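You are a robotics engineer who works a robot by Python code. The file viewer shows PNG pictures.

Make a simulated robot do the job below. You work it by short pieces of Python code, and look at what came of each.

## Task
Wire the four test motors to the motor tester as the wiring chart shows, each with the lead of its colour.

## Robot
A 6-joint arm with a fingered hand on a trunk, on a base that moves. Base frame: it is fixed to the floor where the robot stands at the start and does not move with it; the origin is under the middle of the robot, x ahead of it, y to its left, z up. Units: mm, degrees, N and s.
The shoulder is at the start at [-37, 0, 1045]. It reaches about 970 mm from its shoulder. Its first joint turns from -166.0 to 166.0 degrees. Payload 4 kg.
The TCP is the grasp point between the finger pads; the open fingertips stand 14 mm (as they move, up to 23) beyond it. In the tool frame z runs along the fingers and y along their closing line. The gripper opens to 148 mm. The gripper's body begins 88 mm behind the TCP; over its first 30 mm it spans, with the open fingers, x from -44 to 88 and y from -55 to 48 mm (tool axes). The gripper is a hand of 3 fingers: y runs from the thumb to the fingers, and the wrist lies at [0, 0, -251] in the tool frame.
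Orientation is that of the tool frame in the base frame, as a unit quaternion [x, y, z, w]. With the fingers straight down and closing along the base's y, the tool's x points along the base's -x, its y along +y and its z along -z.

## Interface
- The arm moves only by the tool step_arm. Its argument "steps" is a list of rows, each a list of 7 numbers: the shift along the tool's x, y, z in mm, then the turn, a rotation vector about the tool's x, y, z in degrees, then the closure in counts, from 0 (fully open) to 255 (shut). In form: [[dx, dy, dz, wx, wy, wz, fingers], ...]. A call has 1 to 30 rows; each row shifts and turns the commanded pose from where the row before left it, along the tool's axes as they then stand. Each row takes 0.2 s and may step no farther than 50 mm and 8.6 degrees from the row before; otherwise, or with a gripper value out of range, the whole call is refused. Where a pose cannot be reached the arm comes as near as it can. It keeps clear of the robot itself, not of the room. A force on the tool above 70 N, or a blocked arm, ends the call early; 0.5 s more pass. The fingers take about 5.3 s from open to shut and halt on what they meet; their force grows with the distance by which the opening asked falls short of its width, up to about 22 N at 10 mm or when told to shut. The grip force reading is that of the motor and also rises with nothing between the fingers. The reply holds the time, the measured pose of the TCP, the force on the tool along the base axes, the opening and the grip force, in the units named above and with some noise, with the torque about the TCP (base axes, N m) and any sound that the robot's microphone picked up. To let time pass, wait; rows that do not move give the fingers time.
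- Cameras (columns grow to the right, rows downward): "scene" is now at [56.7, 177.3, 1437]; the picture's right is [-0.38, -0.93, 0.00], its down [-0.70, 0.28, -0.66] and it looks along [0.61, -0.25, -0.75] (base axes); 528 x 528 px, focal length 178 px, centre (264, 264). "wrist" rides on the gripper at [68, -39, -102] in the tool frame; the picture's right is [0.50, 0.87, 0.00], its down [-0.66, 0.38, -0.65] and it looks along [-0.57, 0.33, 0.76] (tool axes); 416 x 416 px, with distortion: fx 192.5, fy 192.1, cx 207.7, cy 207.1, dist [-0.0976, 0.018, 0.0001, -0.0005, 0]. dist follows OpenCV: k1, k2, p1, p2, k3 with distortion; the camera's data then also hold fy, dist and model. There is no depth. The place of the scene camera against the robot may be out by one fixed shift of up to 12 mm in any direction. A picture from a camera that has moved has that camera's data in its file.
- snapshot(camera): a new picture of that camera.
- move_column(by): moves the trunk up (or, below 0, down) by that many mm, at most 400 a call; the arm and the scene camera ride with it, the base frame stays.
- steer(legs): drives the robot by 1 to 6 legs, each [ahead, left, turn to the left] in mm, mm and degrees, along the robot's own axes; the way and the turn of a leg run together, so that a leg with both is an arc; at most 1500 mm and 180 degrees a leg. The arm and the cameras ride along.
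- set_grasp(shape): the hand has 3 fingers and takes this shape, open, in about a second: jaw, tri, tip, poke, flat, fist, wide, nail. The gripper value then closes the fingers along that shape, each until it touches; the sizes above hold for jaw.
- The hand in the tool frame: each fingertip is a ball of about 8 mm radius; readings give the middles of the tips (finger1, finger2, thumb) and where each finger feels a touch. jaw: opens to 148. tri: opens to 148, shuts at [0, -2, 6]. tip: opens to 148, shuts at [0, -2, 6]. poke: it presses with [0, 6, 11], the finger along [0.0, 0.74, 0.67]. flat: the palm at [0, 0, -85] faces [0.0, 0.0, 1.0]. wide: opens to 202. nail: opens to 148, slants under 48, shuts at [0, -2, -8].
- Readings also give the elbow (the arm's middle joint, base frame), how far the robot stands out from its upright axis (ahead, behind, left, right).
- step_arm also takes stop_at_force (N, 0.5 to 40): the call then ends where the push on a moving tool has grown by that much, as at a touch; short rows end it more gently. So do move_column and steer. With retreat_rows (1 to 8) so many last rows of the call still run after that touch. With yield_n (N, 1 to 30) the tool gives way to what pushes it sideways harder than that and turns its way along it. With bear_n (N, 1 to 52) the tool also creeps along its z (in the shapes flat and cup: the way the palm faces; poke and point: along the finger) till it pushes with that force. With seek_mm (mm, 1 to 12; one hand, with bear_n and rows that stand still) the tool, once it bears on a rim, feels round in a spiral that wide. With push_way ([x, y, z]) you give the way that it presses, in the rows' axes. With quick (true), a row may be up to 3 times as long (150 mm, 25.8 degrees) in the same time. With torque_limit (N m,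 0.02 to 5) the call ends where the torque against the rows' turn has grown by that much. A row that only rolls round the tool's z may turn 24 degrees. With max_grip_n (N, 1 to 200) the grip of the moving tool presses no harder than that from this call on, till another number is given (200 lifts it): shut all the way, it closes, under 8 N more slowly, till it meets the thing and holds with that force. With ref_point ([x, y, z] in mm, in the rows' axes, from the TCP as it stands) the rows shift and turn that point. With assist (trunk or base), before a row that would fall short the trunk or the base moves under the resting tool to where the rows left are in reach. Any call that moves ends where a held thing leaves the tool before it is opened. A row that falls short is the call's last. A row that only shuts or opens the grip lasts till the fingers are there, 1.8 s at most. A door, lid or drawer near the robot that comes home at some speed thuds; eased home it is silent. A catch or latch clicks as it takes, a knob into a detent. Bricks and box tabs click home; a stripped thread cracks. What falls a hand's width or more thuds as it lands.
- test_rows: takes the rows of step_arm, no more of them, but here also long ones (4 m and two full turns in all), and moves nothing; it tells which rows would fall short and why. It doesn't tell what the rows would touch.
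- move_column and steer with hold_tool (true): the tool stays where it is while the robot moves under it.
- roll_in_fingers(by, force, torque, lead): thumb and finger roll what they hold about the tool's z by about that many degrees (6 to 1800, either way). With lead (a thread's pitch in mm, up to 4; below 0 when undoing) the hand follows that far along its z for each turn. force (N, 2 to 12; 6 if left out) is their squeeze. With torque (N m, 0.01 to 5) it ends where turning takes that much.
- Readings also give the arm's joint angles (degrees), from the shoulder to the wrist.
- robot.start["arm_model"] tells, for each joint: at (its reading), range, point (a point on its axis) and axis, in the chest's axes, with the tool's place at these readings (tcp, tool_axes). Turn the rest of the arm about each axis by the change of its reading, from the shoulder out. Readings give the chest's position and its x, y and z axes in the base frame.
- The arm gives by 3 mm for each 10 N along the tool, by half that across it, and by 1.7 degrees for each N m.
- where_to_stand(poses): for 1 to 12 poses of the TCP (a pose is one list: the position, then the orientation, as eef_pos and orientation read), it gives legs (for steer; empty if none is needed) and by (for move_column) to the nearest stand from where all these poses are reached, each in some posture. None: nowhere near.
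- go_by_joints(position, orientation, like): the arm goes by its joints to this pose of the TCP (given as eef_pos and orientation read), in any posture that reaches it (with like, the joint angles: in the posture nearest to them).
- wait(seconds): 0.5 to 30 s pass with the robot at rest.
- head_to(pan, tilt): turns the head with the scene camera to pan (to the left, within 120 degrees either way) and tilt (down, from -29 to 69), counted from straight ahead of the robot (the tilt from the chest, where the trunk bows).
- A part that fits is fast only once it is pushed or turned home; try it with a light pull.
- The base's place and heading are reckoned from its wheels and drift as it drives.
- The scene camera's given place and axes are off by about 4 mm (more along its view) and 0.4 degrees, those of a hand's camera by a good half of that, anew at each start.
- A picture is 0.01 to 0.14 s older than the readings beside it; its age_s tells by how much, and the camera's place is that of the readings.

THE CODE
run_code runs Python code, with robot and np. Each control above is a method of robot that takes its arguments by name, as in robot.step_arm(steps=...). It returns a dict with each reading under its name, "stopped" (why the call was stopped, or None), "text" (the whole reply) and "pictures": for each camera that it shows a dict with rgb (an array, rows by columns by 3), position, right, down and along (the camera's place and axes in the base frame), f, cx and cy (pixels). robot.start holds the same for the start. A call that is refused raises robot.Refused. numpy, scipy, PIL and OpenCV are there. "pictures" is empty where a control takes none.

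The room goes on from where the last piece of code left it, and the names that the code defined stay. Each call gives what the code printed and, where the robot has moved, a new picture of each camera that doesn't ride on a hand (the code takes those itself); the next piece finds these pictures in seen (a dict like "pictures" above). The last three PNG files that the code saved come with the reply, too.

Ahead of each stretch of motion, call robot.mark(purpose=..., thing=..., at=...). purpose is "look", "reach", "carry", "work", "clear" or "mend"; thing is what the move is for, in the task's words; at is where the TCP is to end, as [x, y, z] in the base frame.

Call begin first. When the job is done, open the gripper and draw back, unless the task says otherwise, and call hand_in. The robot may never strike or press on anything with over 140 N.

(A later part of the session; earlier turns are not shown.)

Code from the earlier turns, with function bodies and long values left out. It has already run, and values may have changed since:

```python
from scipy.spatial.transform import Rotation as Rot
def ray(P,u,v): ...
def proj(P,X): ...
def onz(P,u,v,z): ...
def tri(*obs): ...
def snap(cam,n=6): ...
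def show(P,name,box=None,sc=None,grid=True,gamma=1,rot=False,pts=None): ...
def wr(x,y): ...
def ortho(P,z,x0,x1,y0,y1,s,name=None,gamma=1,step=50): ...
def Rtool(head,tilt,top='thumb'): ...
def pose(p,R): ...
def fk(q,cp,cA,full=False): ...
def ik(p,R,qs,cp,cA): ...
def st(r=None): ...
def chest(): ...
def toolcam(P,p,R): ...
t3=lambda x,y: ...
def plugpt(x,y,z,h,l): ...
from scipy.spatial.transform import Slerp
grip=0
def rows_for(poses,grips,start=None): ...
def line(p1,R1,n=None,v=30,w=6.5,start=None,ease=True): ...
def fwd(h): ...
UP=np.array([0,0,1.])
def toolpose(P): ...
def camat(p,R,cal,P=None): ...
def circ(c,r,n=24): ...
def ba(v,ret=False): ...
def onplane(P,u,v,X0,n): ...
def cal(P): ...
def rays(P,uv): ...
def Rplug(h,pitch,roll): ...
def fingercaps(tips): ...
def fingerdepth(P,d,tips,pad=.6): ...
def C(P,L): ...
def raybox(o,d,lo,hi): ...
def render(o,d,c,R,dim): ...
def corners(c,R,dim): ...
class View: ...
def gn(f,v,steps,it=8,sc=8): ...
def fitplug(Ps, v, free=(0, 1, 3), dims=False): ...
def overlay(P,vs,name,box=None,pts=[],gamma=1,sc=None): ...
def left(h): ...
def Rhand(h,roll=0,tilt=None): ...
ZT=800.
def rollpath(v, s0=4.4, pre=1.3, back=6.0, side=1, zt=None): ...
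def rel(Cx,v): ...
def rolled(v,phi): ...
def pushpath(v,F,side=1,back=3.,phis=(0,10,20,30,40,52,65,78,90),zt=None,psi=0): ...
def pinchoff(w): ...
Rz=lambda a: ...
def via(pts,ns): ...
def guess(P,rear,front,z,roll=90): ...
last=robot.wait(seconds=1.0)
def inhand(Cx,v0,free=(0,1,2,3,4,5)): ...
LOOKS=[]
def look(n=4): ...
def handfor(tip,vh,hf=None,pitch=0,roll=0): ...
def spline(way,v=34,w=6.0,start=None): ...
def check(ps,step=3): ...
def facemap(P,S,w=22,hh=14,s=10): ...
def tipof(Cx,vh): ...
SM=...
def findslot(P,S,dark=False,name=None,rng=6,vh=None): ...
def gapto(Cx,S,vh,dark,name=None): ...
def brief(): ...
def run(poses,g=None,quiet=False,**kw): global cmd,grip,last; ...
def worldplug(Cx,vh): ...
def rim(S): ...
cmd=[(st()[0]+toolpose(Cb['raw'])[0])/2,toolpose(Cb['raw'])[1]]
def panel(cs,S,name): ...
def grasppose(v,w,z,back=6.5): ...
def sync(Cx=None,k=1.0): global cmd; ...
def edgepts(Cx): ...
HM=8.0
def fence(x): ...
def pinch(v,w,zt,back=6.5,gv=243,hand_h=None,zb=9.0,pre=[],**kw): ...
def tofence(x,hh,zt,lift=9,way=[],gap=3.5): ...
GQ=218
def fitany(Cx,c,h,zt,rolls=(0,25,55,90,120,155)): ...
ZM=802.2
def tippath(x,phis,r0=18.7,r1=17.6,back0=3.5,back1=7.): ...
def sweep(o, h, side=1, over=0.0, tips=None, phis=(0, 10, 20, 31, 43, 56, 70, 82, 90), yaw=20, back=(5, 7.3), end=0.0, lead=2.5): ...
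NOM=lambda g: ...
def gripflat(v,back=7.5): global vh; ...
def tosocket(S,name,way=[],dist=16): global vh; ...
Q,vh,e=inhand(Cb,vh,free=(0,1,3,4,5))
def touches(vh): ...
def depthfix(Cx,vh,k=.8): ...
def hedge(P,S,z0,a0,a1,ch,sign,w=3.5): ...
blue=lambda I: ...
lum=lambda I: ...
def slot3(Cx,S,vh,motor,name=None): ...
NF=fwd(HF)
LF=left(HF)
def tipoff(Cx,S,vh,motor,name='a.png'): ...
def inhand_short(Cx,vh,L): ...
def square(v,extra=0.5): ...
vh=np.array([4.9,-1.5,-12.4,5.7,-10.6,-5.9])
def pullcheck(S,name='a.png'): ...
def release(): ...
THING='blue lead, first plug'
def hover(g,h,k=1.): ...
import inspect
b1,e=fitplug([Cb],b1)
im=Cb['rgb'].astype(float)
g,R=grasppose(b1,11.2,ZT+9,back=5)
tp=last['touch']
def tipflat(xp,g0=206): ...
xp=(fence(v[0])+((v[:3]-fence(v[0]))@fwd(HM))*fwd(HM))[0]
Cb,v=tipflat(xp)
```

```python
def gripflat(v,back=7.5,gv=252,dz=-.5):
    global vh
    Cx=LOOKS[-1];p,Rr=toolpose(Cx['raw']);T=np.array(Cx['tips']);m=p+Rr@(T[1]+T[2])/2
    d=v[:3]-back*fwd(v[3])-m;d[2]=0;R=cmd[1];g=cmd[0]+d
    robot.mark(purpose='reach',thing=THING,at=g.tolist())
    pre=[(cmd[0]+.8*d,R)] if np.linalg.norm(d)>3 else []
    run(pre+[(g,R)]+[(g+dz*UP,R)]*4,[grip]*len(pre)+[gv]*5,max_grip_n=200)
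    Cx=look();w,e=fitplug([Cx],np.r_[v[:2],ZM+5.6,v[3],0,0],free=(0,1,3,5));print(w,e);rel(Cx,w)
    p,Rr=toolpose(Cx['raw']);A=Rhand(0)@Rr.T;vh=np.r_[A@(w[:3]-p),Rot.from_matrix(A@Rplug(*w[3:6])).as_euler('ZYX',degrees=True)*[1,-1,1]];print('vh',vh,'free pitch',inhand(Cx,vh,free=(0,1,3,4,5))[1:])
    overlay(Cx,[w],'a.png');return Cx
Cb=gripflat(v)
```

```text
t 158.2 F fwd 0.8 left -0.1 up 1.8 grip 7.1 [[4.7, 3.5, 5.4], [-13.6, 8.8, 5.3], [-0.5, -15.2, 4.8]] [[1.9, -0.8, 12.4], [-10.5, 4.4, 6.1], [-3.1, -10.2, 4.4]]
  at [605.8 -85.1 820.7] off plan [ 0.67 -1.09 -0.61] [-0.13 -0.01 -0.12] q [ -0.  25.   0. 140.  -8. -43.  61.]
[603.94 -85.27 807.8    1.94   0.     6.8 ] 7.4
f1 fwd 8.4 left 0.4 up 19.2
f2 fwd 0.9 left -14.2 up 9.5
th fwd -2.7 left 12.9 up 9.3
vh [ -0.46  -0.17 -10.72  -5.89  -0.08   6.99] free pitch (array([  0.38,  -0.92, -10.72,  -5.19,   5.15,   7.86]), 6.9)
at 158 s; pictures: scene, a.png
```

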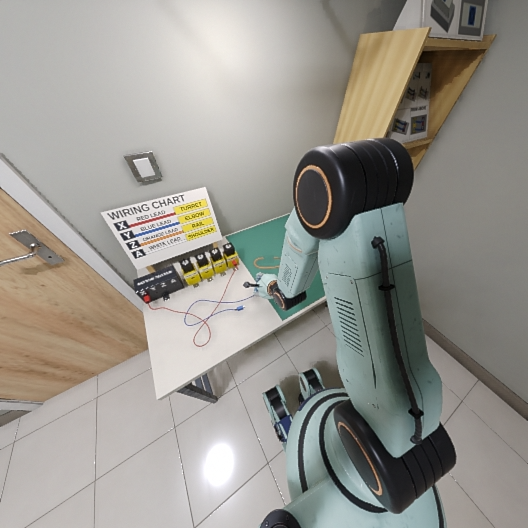

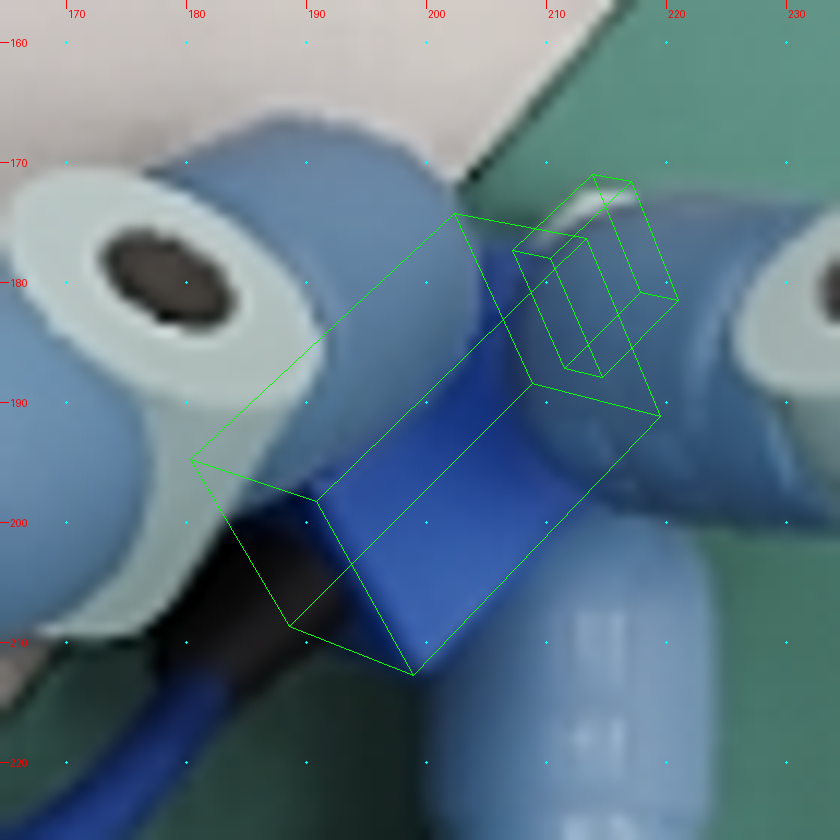

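```python
p0,R=cmd[0].copy(),cmd[1];g=p0-7.5*fwd(3)
robot.mark(purpose='mend',thing=THING+' (grip farther back)',at=g.tolist())
run([(p0,R)],212)
run([(p0-4*fwd(3)+1*UP,R),(g+.5*UP,R)],212)
Cb=look();v=fitany(Cb,[604,-85],2,ZM,(180,155));overlay(Cb,[v],'a.png');rel(Cb,v)
```

```text
t 159.3 F fwd 0.6 left -0.1 up 1.9 grip 0.0 [[17.0, 9.3, 4.9], [-16.1, 10.0, 6.0], [-0.2, -19.2, 6.1]] [None, [-24.1, 9.6, 11.1], [-4.9, -21.5, 14.4]]
  at [604.7 -84.8 821.2] off plan [-0.43 -0.79 -0.11] [-0.18 -0.05  0.02] q [ -0.  25.   0. 140.  -8. -43.  61.]
t 160.2 F fwd 0.7 left -1.1 up 3.1 grip 0.0 [[17.0, 9.3, 4.9], [-18.3, 11.6, 5.8], [0.4, -22.1, 6.0]] [None, [-20.1, 7.9, 14.5], [-5.2, -24.0, 15.1]]
  at [597.7 -84.  822.1] off plan [0.06 0.4  0.29] [-0.24 -0.18 -0.02] q [ -0.  24.   0. 141.  -8. -44.  60.]
[(170, 9.3), (171, 9.9)]
[603.64 -85.02 808.87  -1.79   0.   170.37] 9.7
f1 fwd 10.3 left 4.7 up 33.1
f2 fwd -5.0 left -18.0 up 10.7
th fwd -11.8 left 20.0 up 9.9
at 161 s; pictures: scene, a.png
```

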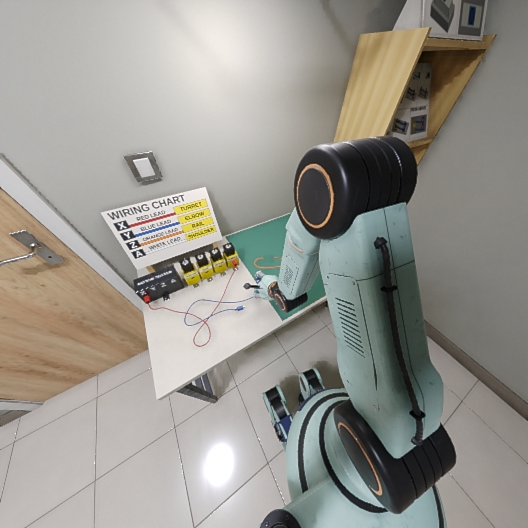

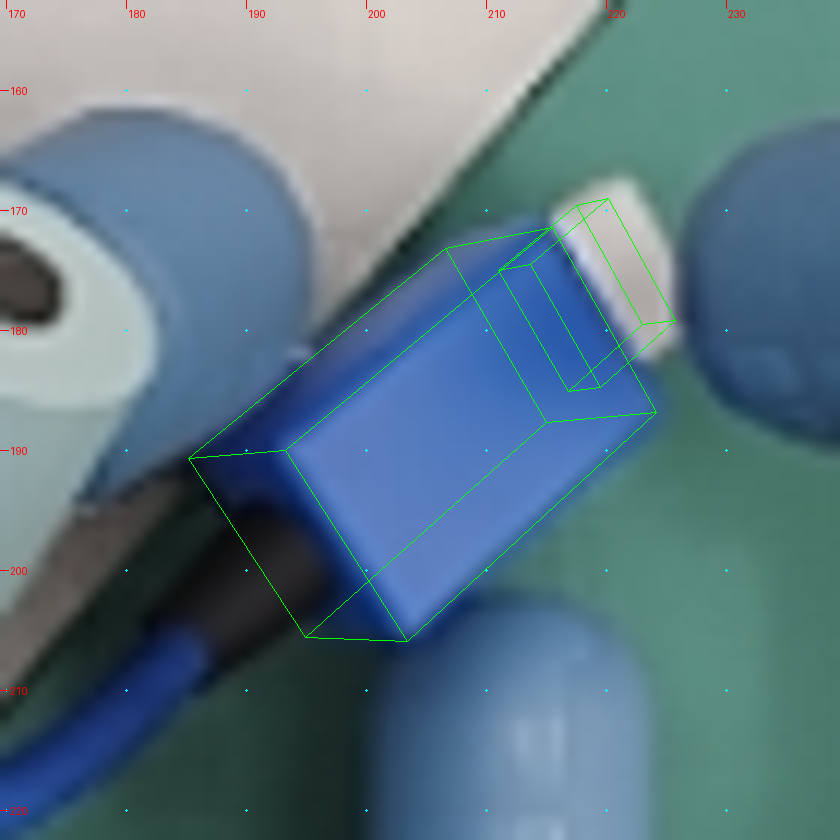

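```python
def gripflat(v,back=7.3,gv=252,dz=-.5,yaw=.7):
    global vh
    Cx=LOOKS[-1];p,Rr=toolpose(Cx['raw']);T=np.array(Cx['tips']);mt=(T[1]+T[2])/2;m=p+Rr@mt
    hh=np.degrees(np.arctan2(Rr[1,2],Rr[0,2]));dh=yaw*((v[3]-hh+180)%360-180);R=Rz(dh)@cmd[1]
    d=v[:3]-back*fwd(v[3])-m;d[2]=0;g=cmd[0]+d+cmd[1]@mt-R@mt;print('shift',d,'yaw',dh)
    robot.mark(purpose='reach',thing=THING,at=g.tolist())
    pre=line(g,R,2) if (np.linalg.norm(d)>2.5 or abs(dh)>4) else []
    run(pre+[(g,R)]+[(g+dz*UP,R)]*4,[grip]*len(pre)+[gv]*5,max_grip_n=200)
    Cx=look();w,e=fitplug([Cx],np.r_[v[:2],ZM+5.6,v[3],0,0],free=(0,1,3,5));print(w,e);rel(Cx,w)
    p,Rr=toolpose(Cx['raw']);A=Rhand(0)@Rr.T;vh=np.r_[A@(w[:3]-p),Rot.from_matrix(A@Rplug(*w[3:6])).as_euler('ZYX',degrees=True)*[1,-1,1]];print('vh',vh,'free pitch',inhand(Cx,vh,free=(0,1,3,4,5))[1:])
    overlay(Cx,[w],'a.png');return Cx
print(Rz(10),np.degrees(np.arctan2(Rhand(8)[1,2],Rhand(8)[0,2])))
assert abs(np.degrees(np.arctan2(Rhand(8)[1,2],Rhand(8)[0,2]))-8)<.1 and abs(Rz(10)[1,0]-.1736)<.01
Cb=gripflat(v)
```

```text
[[ 0.98 -0.17  0.  ]
 [ 0.17  0.98  0.  ]
 [ 0.    0.    1.  ]] 7.999999999999998
shift [ 1.09 -1.03  0.  ] yaw -6.579539113019979
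t 163.4 F fwd 2.4 left -0.0 up 7.5 grip 22.2 [[2.3, 1.4, 4.4], [-11.7, 9.3, 6.9], [-0.5, -13.2, 4.6]] [[1.3, 0.0, 13.0], [-9.4, 5.4, 5.6], [-1.6, -8.5, 4.9]]
  at [598.7 -86.3 822.2] off plan [-0.05 -0.57  0.89] [-0.01 -0.51 -0.13] q [ -4.  24.   0. 141.   3. -45.  59.]
[604.08 -88.32 807.8    7.01   0.     6.49] 7.1
f1 fwd 0.4 left 2.2 up 20.3
f2 fwd -4.5 left -11.3 up 12.5
th fwd -4.7 left 13.9 up 12.9
vh [  4.75  -2.22 -13.43   5.59  -0.47   6.65] free pitch (array([  5.13,  -2.6 , -13.43,   4.37,  -3.54,   3.51]), 6.9)
at 163 s; pictures: scene, a.png
```

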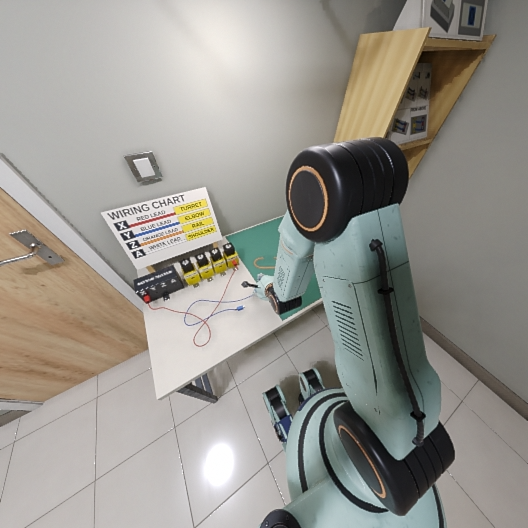

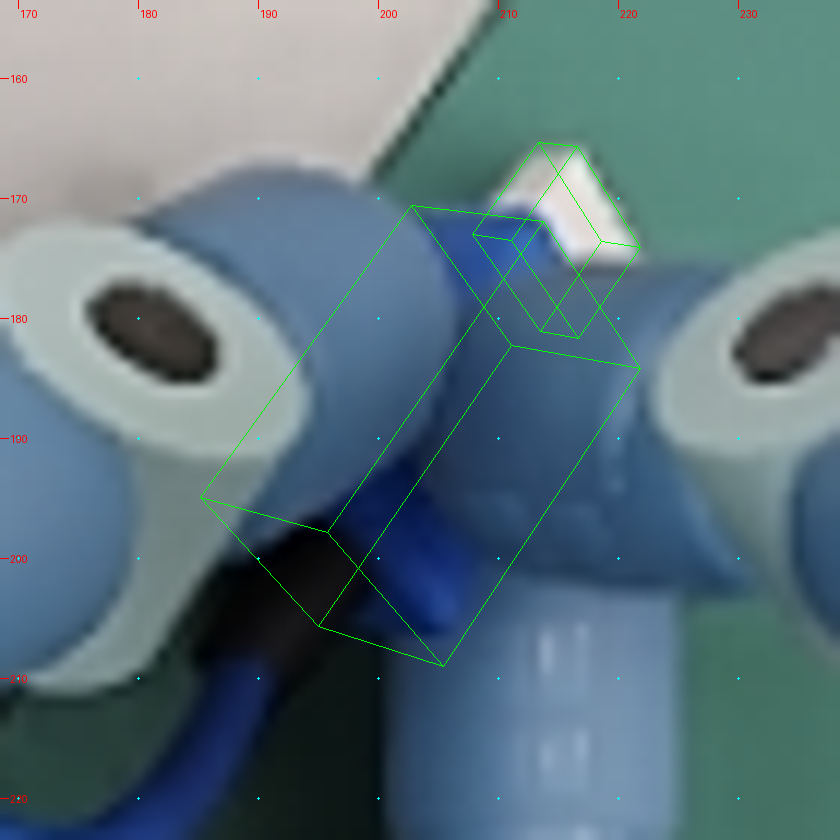

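```python
S=np.r_[SM['ELBOW'][:2],840.15]
robot.mark(purpose='carry',thing=THING+' to ELBOW motor',at=(S-38*NF+15*UP).tolist())
run([(cmd[0]+5*UP,cmd[1]),(cmd[0]+12*UP+2*LF,cmd[1])])
Cb=look();Q,v2,e=inhand(Cb,vh,free=(0,1,3,4,5));print(v2,e);overlay(Q,[v2],'a.png',box=(170,145,245,220),gamma=.8);print(depthfix(Cb,v2));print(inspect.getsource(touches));touches(Cb,v2)
```

```text
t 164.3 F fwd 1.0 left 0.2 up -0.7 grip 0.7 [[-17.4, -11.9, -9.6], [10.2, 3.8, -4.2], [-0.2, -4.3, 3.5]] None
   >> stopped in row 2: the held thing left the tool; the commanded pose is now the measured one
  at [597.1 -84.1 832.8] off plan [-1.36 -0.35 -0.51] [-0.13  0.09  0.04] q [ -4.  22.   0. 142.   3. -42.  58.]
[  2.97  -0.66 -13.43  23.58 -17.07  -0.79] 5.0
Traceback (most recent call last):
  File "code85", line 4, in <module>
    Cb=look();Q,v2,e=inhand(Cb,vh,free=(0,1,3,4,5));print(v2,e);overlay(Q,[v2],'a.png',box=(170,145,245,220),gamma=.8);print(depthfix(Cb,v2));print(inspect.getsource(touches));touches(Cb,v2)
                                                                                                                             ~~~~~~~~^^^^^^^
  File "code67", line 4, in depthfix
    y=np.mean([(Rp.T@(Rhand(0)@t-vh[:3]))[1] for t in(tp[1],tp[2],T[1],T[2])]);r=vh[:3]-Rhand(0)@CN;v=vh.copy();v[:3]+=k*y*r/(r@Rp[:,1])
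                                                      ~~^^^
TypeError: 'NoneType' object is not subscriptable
at 166 s; pictures: scene, a.png
```

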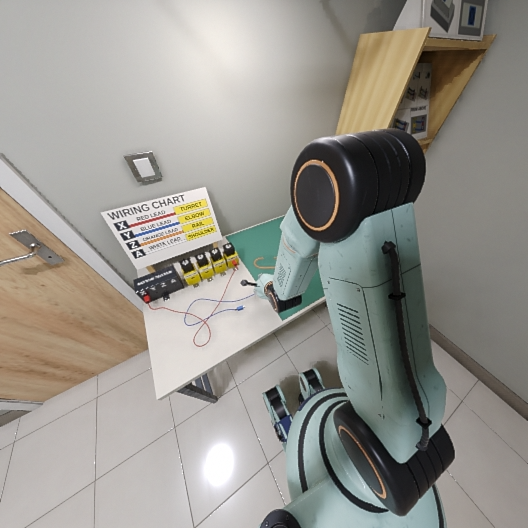

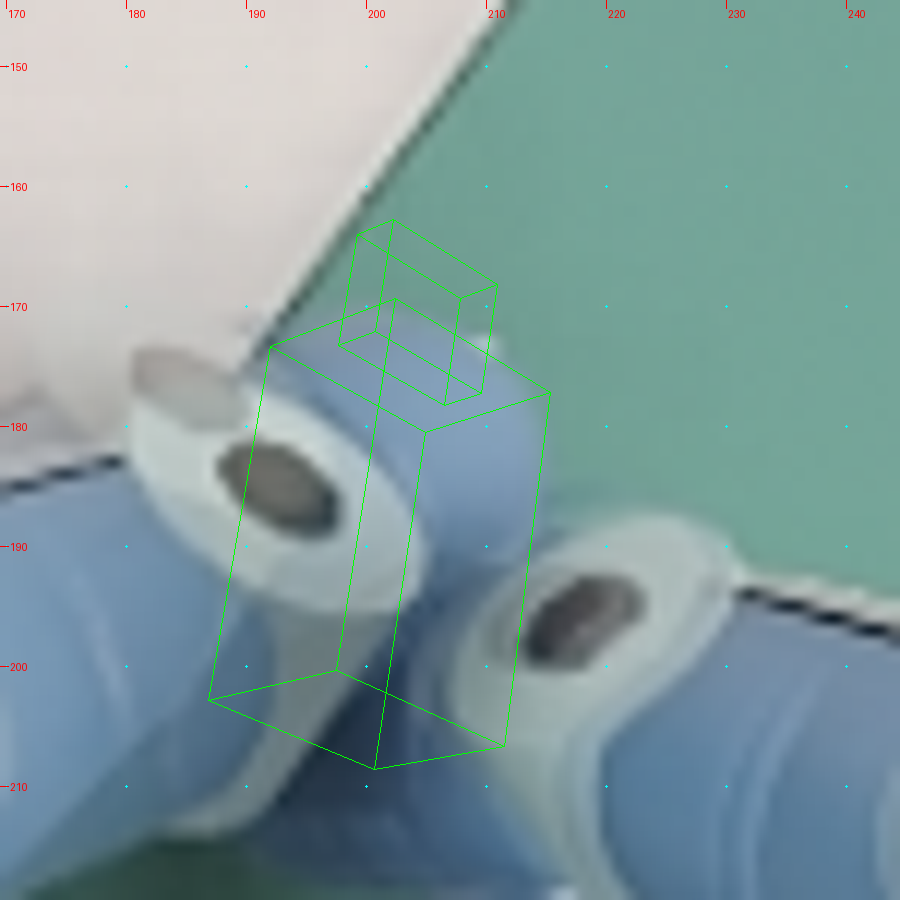

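```python
robot.mark(purpose='mend',thing=THING+' (slipped out, open to grip anew)',at=cmd[0].tolist())
run([(cmd[0],cmd[1])],210)
Cb=look();sync();show(Cb,'b.png');v=fitany(Cb,[604,-88],5,ZM,(180,155,90));overlay(Cb,[v],'a.png');rel(Cb,v)
```

```text
t 166.5 F fwd 0.0 left 0.1 up -0.0 grip 0.0 [[18.5, 9.4, 5.6], [-18.2, 9.9, 5.6], [-0.2, -20.6, 6.3]] None
  at [597.2 -84.1 832.8] off plan [0.1 0.  0. ] [-0.13  0.09  0.04] q [ -4.  22.   0. 142.   3. -42.  58.]
sync [ 0.37 -0.34 -0.49] [-0.23  0.09  0.04]
[(177, 8.8), (174, 9.6), (102, 13.1)]
[599.94 -87.63 808.1  -12.12   0.   176.77] 8.8
f1 fwd 14.5 left 7.7 up 43.4
f2 fwd -1.6 left -15.6 up 20.1
th fwd -9.2 left 19.0 up 19.8
at 167 s; pictures: scene, b.png, a.png
```

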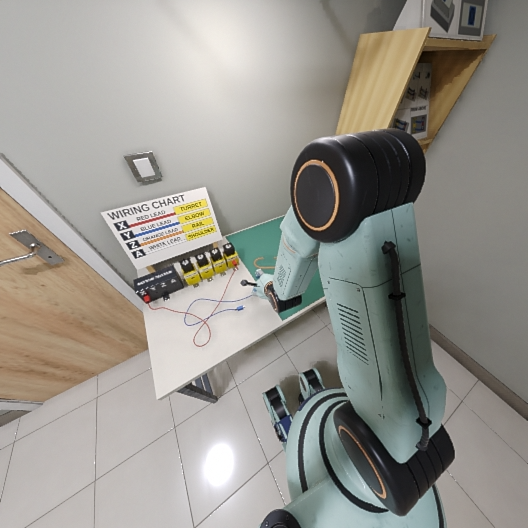

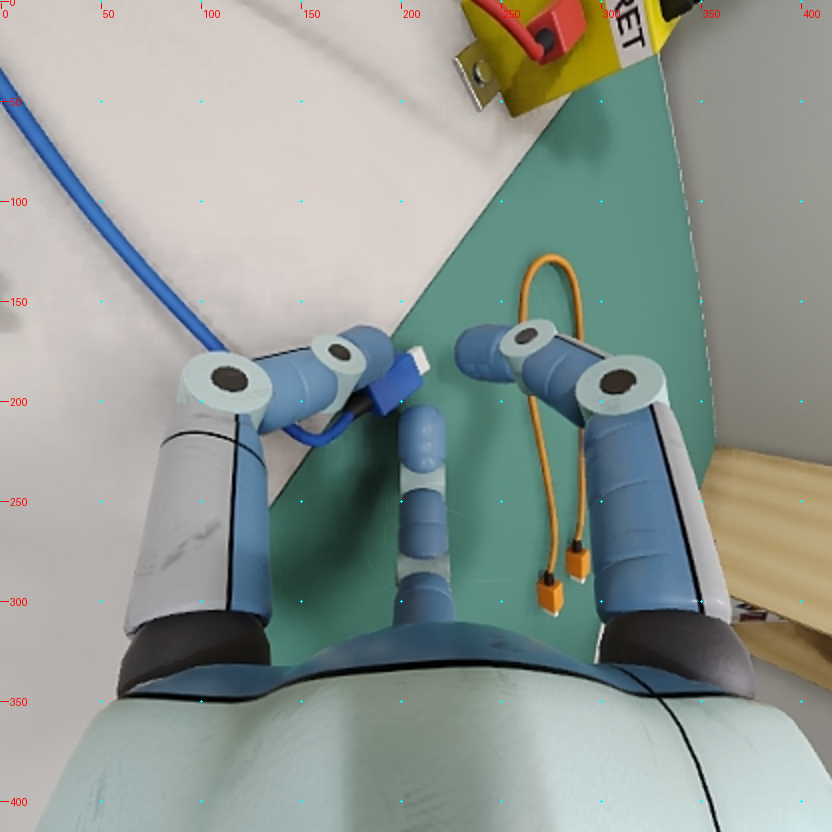

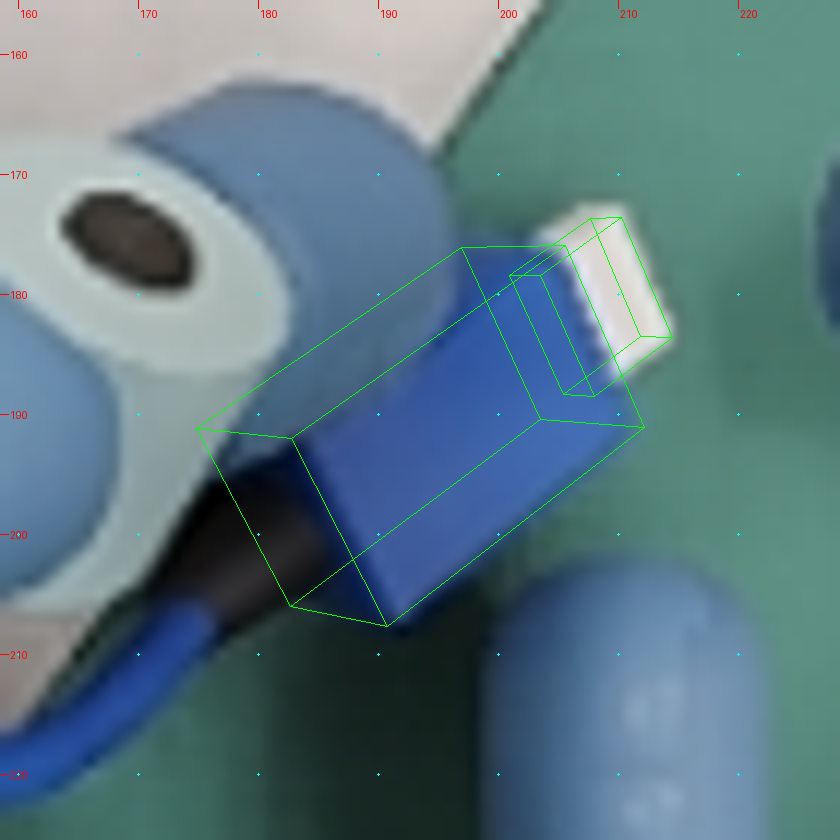

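```python
def gripflat(v,back=7.3,gv=246,zf=818.8,yaw=1.,gn=11):
    global vh
    Cx=LOOKS[-1];p,Rr=toolpose(Cx['raw']);T=np.array(Cx['tips']);mt=(T[1]+T[2])/2;m=p+Rr@mt
    hh=np.degrees(np.arctan2(Rr[1,2],Rr[0,2]));dh=yaw*((v[3]-hh+180)%360-180);R=Rz(dh)@cmd[1]
    d=v[:3]-back*fwd(v[3])-m;d[2]=0;g=cmd[0]+d+cmd[1]@mt-R@mt;print('shift',d,'yaw',dh)
    g[2]=zf+2.6+(218-grip)*.1;gf=np.r_[g[:2],zf]
    robot.mark(purpose='reach',thing=THING,at=gf.tolist())
    if cmd[0][2]>g[2]+5: pre=spline([(np.r_[g[:2],cmd[0][2]-3],R),(g,R)],v=8,w=6)
    else: pre=line(g,R,2) if (np.linalg.norm(d)>2.5 or abs(dh)>4) else []
    run(pre+[(g-1*UP,R),(gf+.4*UP,R)]+[(gf,R)]*3,[grip]*len(pre)+[gv]*5,max_grip_n=gn)
    Cx=look();w,e=fitplug([Cx],np.r_[v[:2],ZM+5.6,v[3],0,0],free=(0,1,3,5));print(w,e);rel(Cx,w)
    p,Rr=toolpose(Cx['raw']);A=Rhand(0)@Rr.T;vh=np.r_[A@(w[:3]-p),Rot.from_matrix(A@Rplug(*w[3:6])).as_euler('ZYX',degrees=True)*[1,-1,1]];print('vh',vh,'free pitch',inhand(Cx,vh,free=(0,1,3,4,5))[1:])
    overlay(Cx,[w],'a.png');return Cx
v[3]=-10.5
Cb=gripflat(v,back=8)
```

```text
shift [-2.94 -1.32  0.  ] yaw -11.756223312626844
t 169.0 F fwd 0.1 left -0.0 up 0.2 grip 10.5 [[4.0, 2.0, 0.4], [-10.5, 9.4, 4.8], [-0.3, -13.7, 6.1]] [[-1.6, 4.8, 10.4], [-8.3, 5.1, 5.3], [-1.9, -9.3, 5.0]]
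  at [594.2 -86.3 821.3] off plan [-0.28  0.01  2.5 ] [0.08 0.01 0.16] q [-10.  25.   0. 140.  23. -44.  55.]
[601.77 -88.25 807.8   -4.16   0.    -4.18] 9.3
f1 fwd -3.1 left 1.3 up 22.1
f2 fwd -7.1 left -12.0 up 12.5
th fwd -5.4 left 13.1 up 9.7
vh [  6.47  -0.76 -11.2    5.96   0.01  -4.28] free pitch (array([  7.13,  -1.35, -11.2 ,   5.06,  -3.75,  -5.02]), 9.0)
at 169 s; pictures: scene, a.png
```

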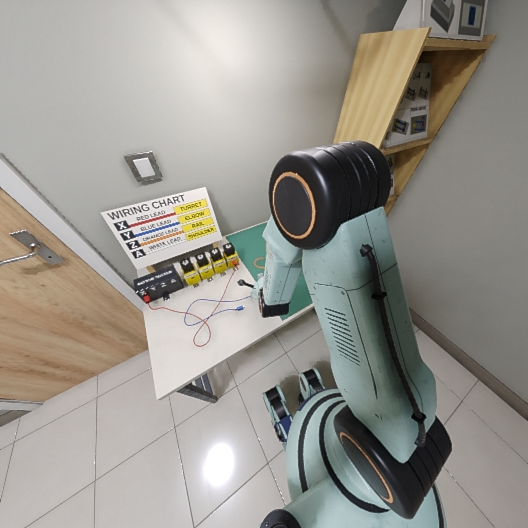

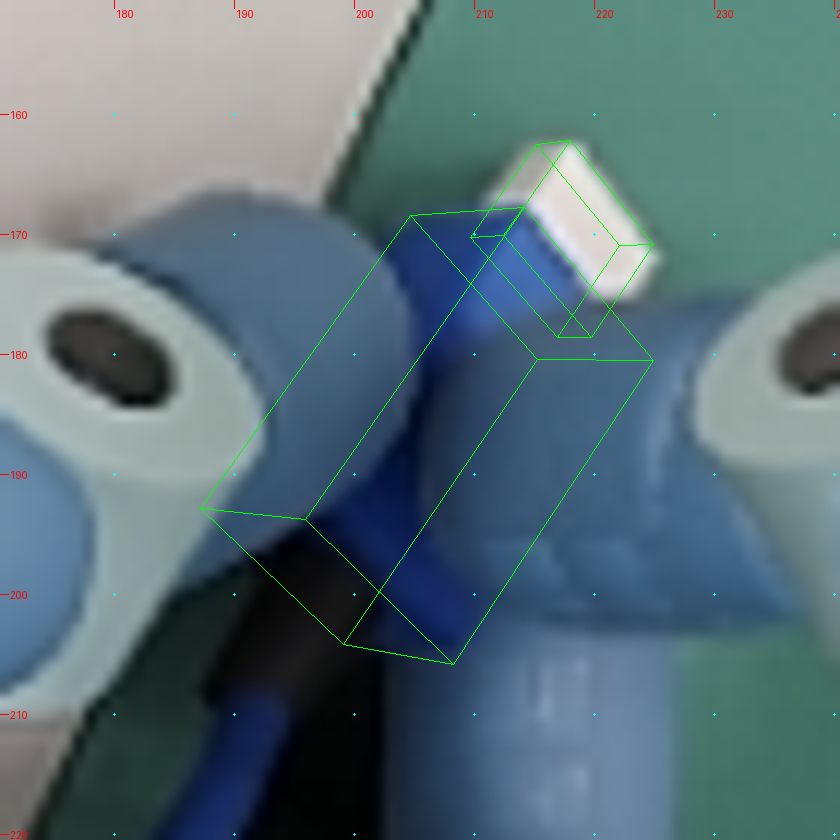

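```python
def tosocket(S,name,way=[],dist=16,dp=-5):
    global vh
    vh=vh.copy();vh[4]+=dp;vh[3]*=.7;vh[5]*=.5;pe,Re=handfor(S-dist*NF,vh)
    robot.mark(purpose='carry',thing=THING+' to '+name,at=pe.tolist())
    ps=spline([(cmd[0]+16*UP+2*LF,cmd[1])]+way+[(pe-10*NF+3*UP-6*LF,Re),(pe,Re)],v=30)
    assert check(ps);run(ps)
    Cx=look();Q,vh,e=inhand(Cx,vh,free=(0,1,3,4,5));print('vh',vh,e);overlay(Q,[vh],'b.png',box=(170,135,255,220),gamma=.8);show(Cx,'c.png')
    return Cx
print(S)
Cb=tosocket(S,'ELBOW motor',way=[(np.array([620,-30,868.]),Rhand(0))])
if not last['stopped']: Y,g=slot3(Cb,S,vh,True,'a.png')
```

```text
[732.    44.9  840.15]
n 9 min [-19.  17. 124.  20. -44.  49.   0.] max [-11.  28. 141.  24. -34.  55.   0.] maxstep [2. 3. 4. 1. 4. 2. 0.]
t 171.1 F fwd -0.2 left -0.2 up -0.3 grip 10.5 [[2.5, 2.3, 1.1], [-9.3, 10.1, 6.4], [-0.3, -13.7, 6.1]] [[-0.8, 4.2, 10.1], [-7.8, 4.6, 6.1], [-2.4, -9.3, 5.8]]
  at [689.3  40.7 851.5] off plan [-0.23  1.15  0.71] [-0.11  0.08  0.28] q [-19.  28.   0. 123.  20. -35.  51.]
vh [  5.9   -0.62 -11.2    5.23  -6.61  -5.59] 13.5
score 0.98 bottom -39.21 lo 13.86 hi 25.55 depth by z 2.3 by scale [2.  0.7] slot [734.08  45.58 840.29] | gap fwd 18.5 left -2.5 up 0.3 angles [ 9.68 -1.82 -3.81] off cmd [-0.06  2.3   0.52]
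at 171 s; pictures: scene, b.png, c.png, a.png
```

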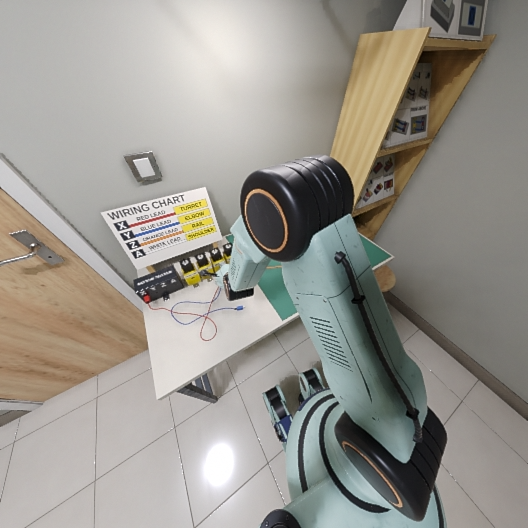

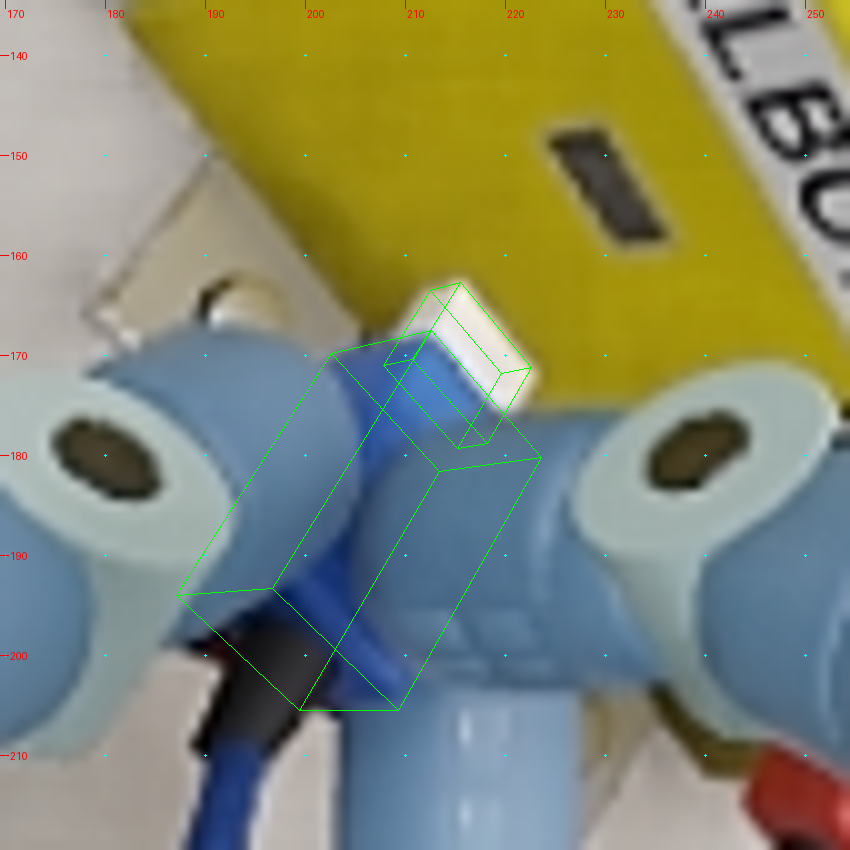

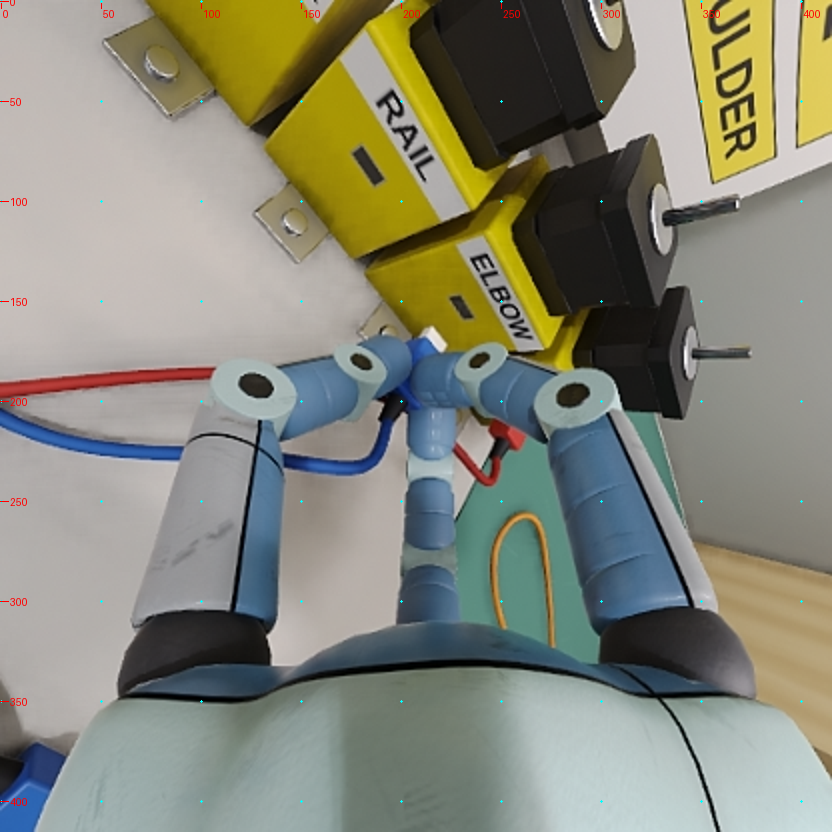

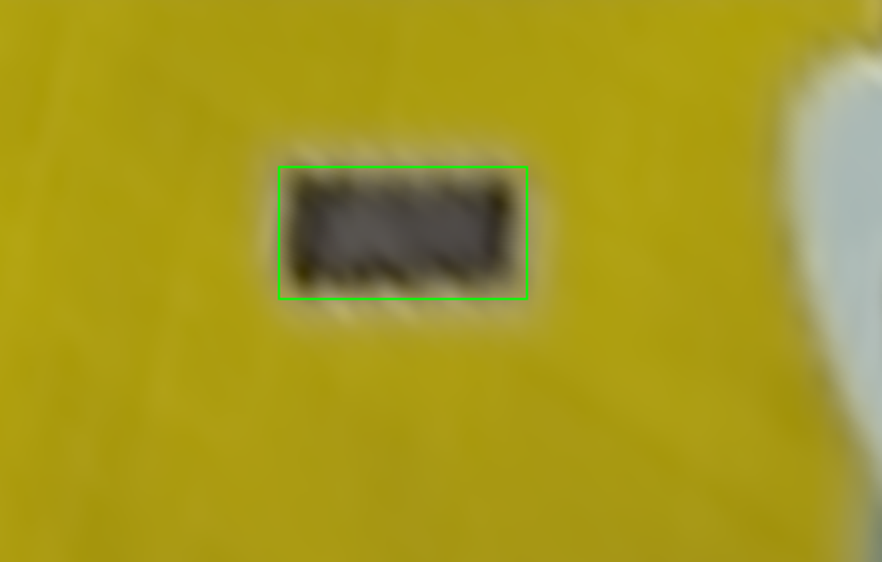

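```python
def near(Cx,Y,motor,dist=5,pitch=2.5,up=.6):
    global vh
    off=(toolpose(Cx['raw'])[0]+st()[0])/2-Cx['cmd'][0];w=vh.copy();w[5]*=.75
    off=toolpose(Cx['raw'])[0]-Cx['cmd'][0]
    pe,R=handfor(Y-dist*NF+up*UP,w,pitch=pitch)
    robot.mark(purpose='work',thing=THING+' (push into its socket)',at=(pe-off+(dist+8)*NF).tolist())
    run(line(pe-off,R,3))
    Cy=look();Q,vh,e=inhand(Cy,vh,free=(0,1,3,4,5));print('vh',vh,e);overlay(Q,[vh],'b.png',box=(170,135,255,220),gamma=.8)
    Y2,g=slot3(Cy,Y,vh,motor,'a.png');return Cy,Y2,g
Cb,Y,g=near(Cb,Y,True)
```

```text
t 172.2 F fwd 0.3 left -0.6 up -0.5 grip 10.8 [[2.5, 2.3, 1.1], [-9.3, 10.1, 6.4], [-0.3, -13.7, 6.1]] [[-0.7, 3.7, 10.4], [-7.9, 5.5, 6.4], [-1.8, -9.5, 5.8]]
  at [703.6  39.  851.9] off plan [ 1.13 -0.06  2.18] [-0.21  0.13 -0.13] q [-18.  30.   0. 123.  17. -41.  56.]
vh [  5.9   -0.89 -11.2    3.91  -6.71  -9.37] 16.3
score 0.97 bottom -40.19 lo 14.22 hi 26.20 depth by z -0.7 by scale [-0.4 -1.7] slot [733.79  43.8  839.99] | gap fwd 5.8 left 1.1 up -1.5 angles [ 6.89  2.18 -5.1 ] off cmd [-1.03  0.14  1.31]
at 172 s; pictures: scene, b.png, a.png
```

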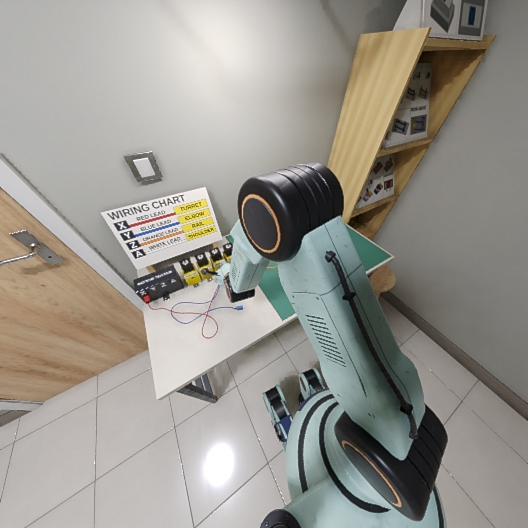

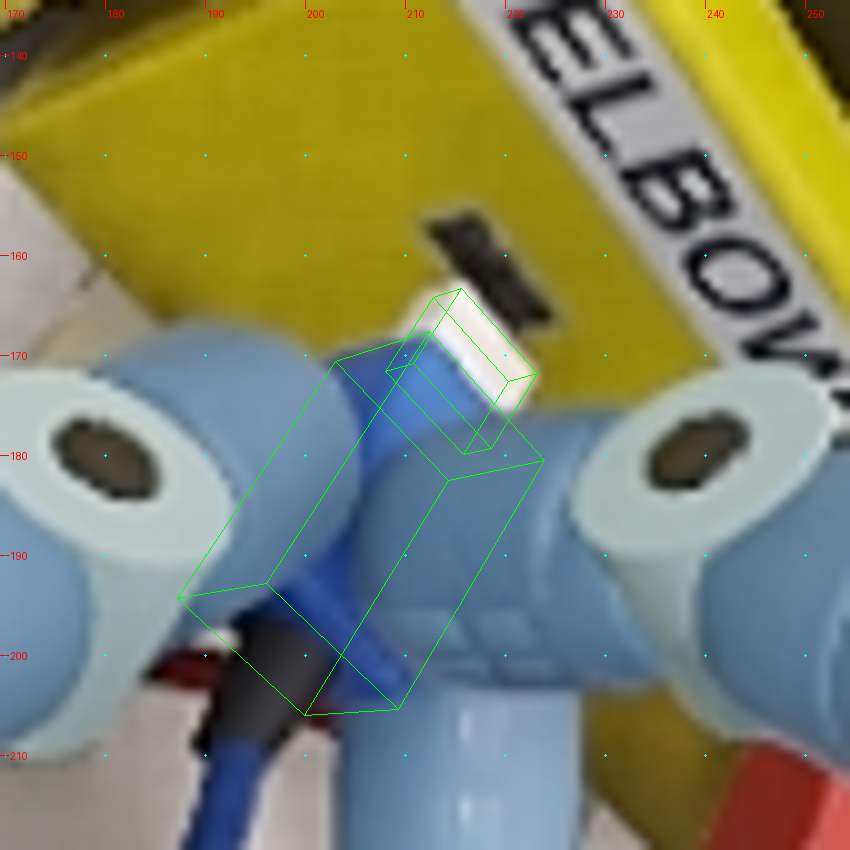

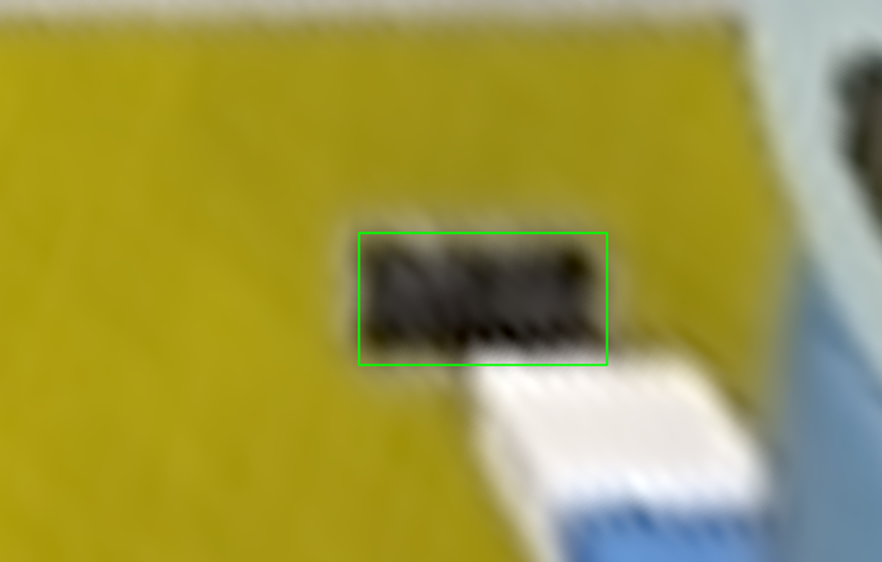

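```python
def feed(d,L,f=4,stp=1.5):
    p0,R=cmd[0].copy(),cmd[1];n=int(np.ceil(L/stp))
    run([(p0+d*min(1,(i+1)/2)+NF*L*(i+1)/n,R) for i in range(n)],stop_at_force=f)
feed(.7*LF-.7*UP,12)
Cb=look();d=tipoff(Cb,Y,vh,True);show(Cb,'b.png',(170,135,255,220),10,gamma=.8)
```

```text
t 173.8 F fwd -1.2 left -0.0 up 0.1 grip 11.1 [[2.5, 2.3, 1.1], [-9.3, 10.1, 6.4], [0.1, -12.5, 5.4]] [[-1.6, 4.7, 9.0], [-7.6, 4.7, 5.8], [-2.5, -8.9, 5.4]]
   >> stopped in row 6: the force on the tool changed by as much as was asked; the commanded pose now lies on the row's line, as far along as the tool got
  at [706.   39.8 849.2] off plan [-8.24 -1.68  0.18] [-0.16  0.17  0.02] q [-18.  30.   0. 122.  17. -40.  56.]
score 0.97 seen offset left 2.9 up 2.8 | per mm of gap: left 0.77 up 1.18 | reading gap 0.6 tip z 839.4 angles [ 7.23  0.25 -4.9 ]
at 174 s; pictures: scene, a.png, b.png
```

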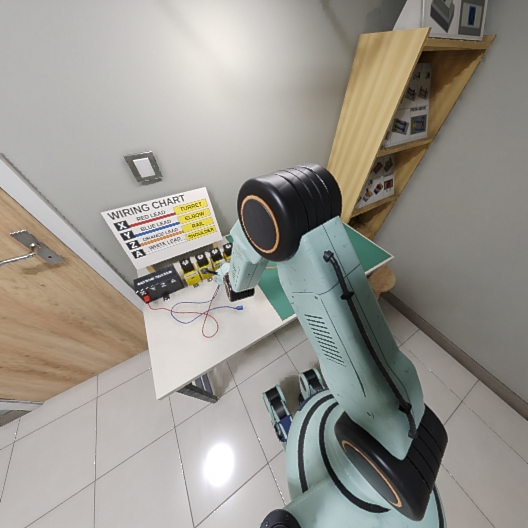

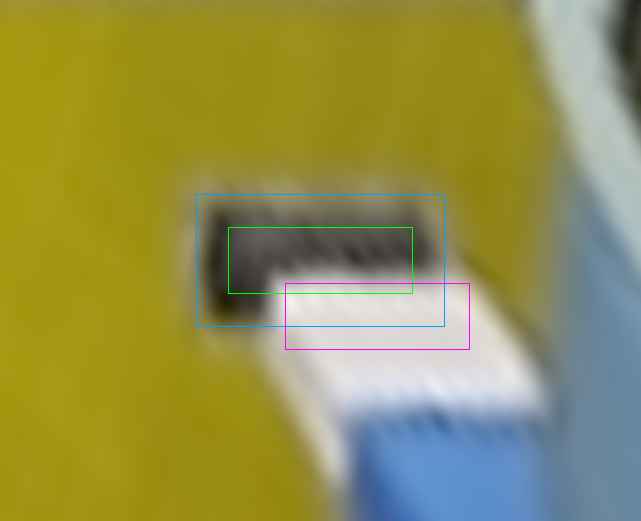

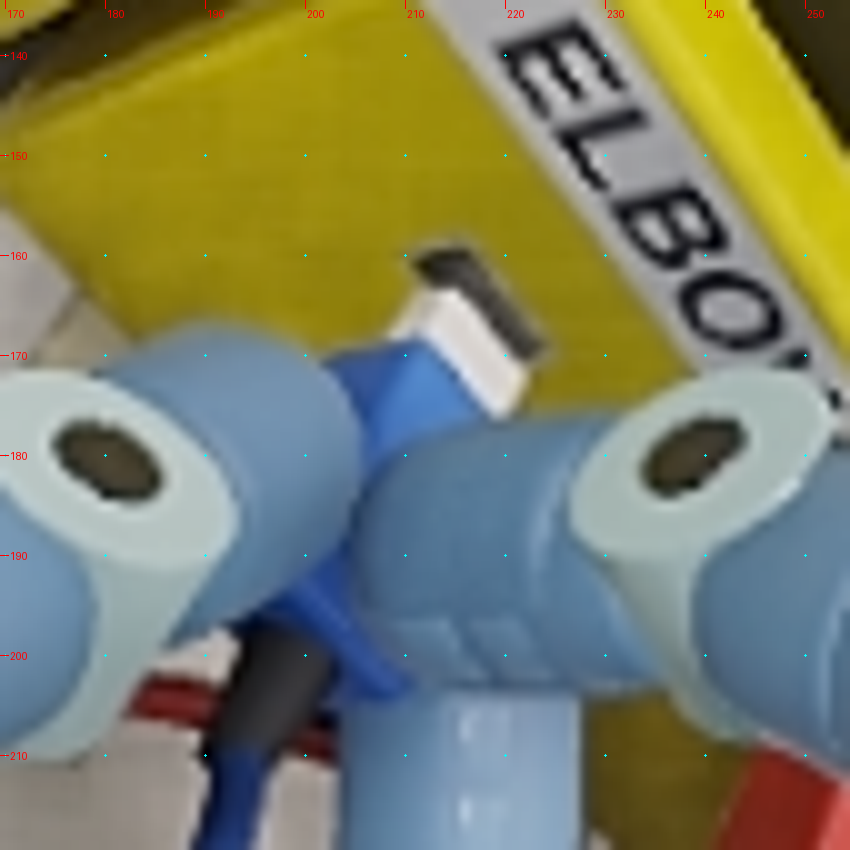

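```python
def refeed(d,L=9,f=5):
    p0,R=cmd[0].copy(),cmd[1];n=int(np.ceil(L/1.5))
    run([(p0-.8*NF+.7*d,R),(p0-.5*NF+d,R)]+[(p0+d+NF*L*(i+1)/n,R) for i in range(n)],stop_at_force=f)
pc=toolpose(Cb['raw'])[0]
refeed(2.4*LF+2.5*UP)
Cb=look();d=tipoff(Cb,Y,vh,True);show(Cb,'b.png',(170,135,255,220),10,gamma=.8);dd=toolpose(Cb['raw'])[0]-pc;print('moved',dd@NF,dd@LF,dd[2])
```

```text
t 175.5 F fwd -2.1 left -0.1 up 0.7 grip 11.3 [[2.5, 2.3, 1.1], [-10.9, 10.0, 5.8], [0.1, -12.5, 5.4]] [[-1.2, 3.6, 9.6], [-9.2, 4.6, 5.5], [-2.0, -9.2, 5.6]]
   >> stopped in row 6: the force on the tool changed by as much as was asked; the commanded pose now lies on the row's line, as far along as the tool got
  at [708.   42.2 852.5] off plan [-6.56 -1.27  0.8 ] [-0.18  0.03 -0.12] q [-18.  30.   0. 122.  17. -40.  56.]
score 0.44 seen offset left -6.6 up -1.0 | per mm of gap: left 0.77 up 1.17 | reading gap -1.1 tip z 839.8 angles [6.15 1.17 0.86]
moved 1.3511784254355508 3.2674210158546297 0.000276012801464276
at 176 s; pictures: scene, a.png, b.png
```

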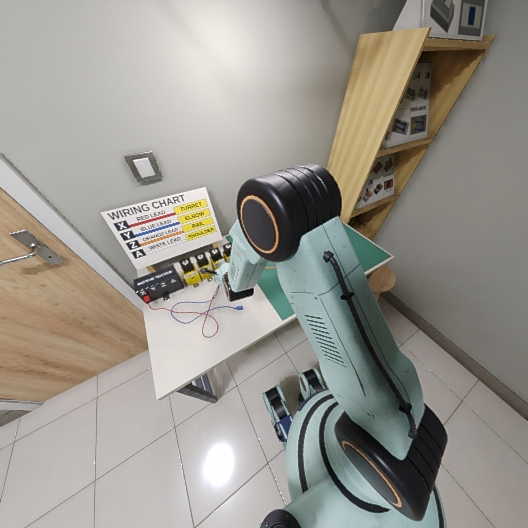

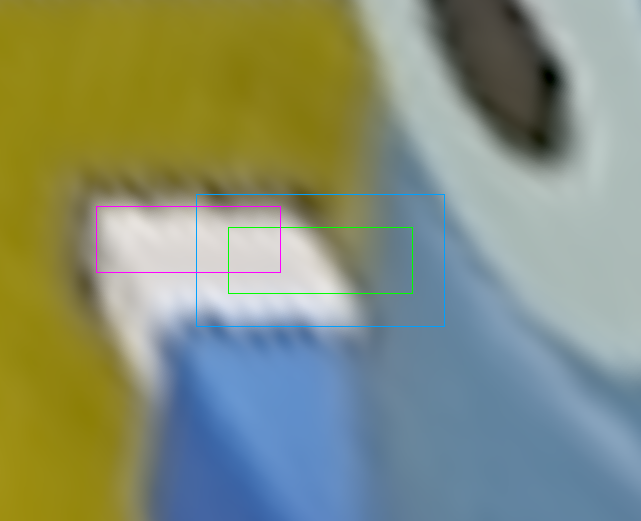

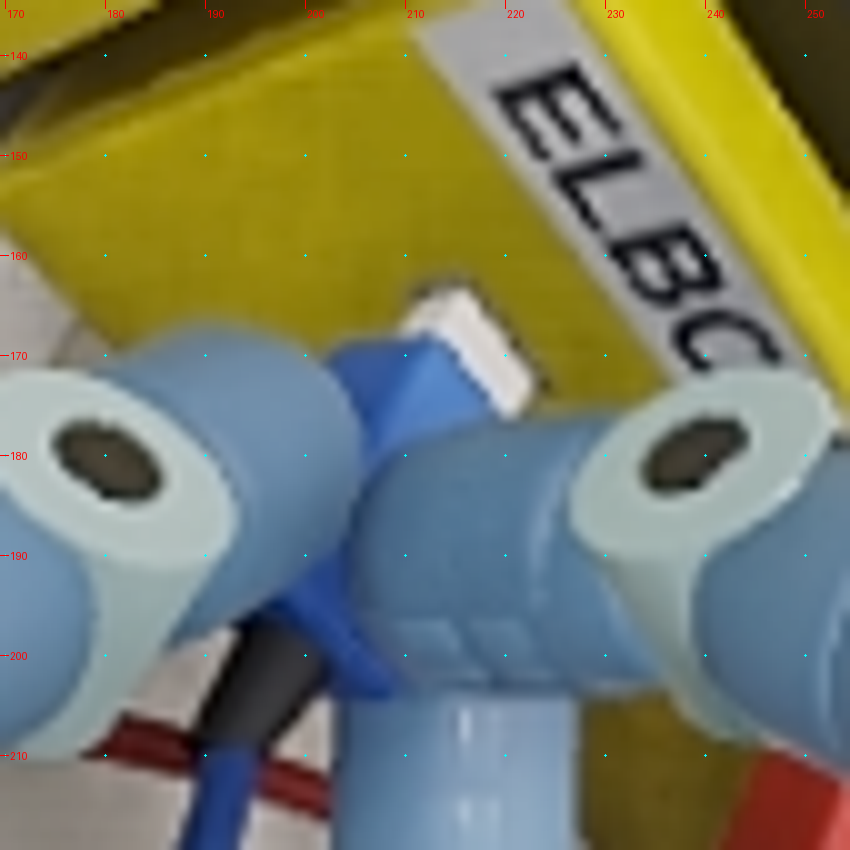

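```python
def push(L=12,f=18,d=np.zeros(3)):
    p0,R=cmd[0].copy(),cmd[1];n=int(np.ceil(L/1.5))
    run([(p0+d*min(1,(i+1)/2)+NF*L*(i+1)/n,R) for i in range(n)],stop_at_force=f)
    Cx=look();show(Cx,'b.png',(170,135,255,220),10,gamma=.8);panel([LOOKS[-2],Cx],Y,'a.png');dd=(toolpose(Cx['raw'])[0]+st()[0])/2-pc;print('moved %.1f %.1f %.1f'%(dd@NF,dd@LF,dd[2]));return Cx
Cb=push(11,16)
```

```text
t 177.4 F fwd -13.4 left -0.5 up 4.0 grip 10.6 [[0.8, 0.4, 0.1], [-11.5, 9.8, 5.8], [0.1, -12.5, 5.4]] [[-3.5, 3.7, 7.7], [-8.7, 5.8, 6.7], [-2.4, -8.8, 4.3]]
  at [712.8  45.  853.9] off plan [-6.08  1.21  1.4 ] [-0.19  0.26  0.01] q [-18.  31.   0. 120.  18. -39.  55.]
moved 6.0 3.3 3.5
at 177 s; pictures: scene, b.png, a.png
```

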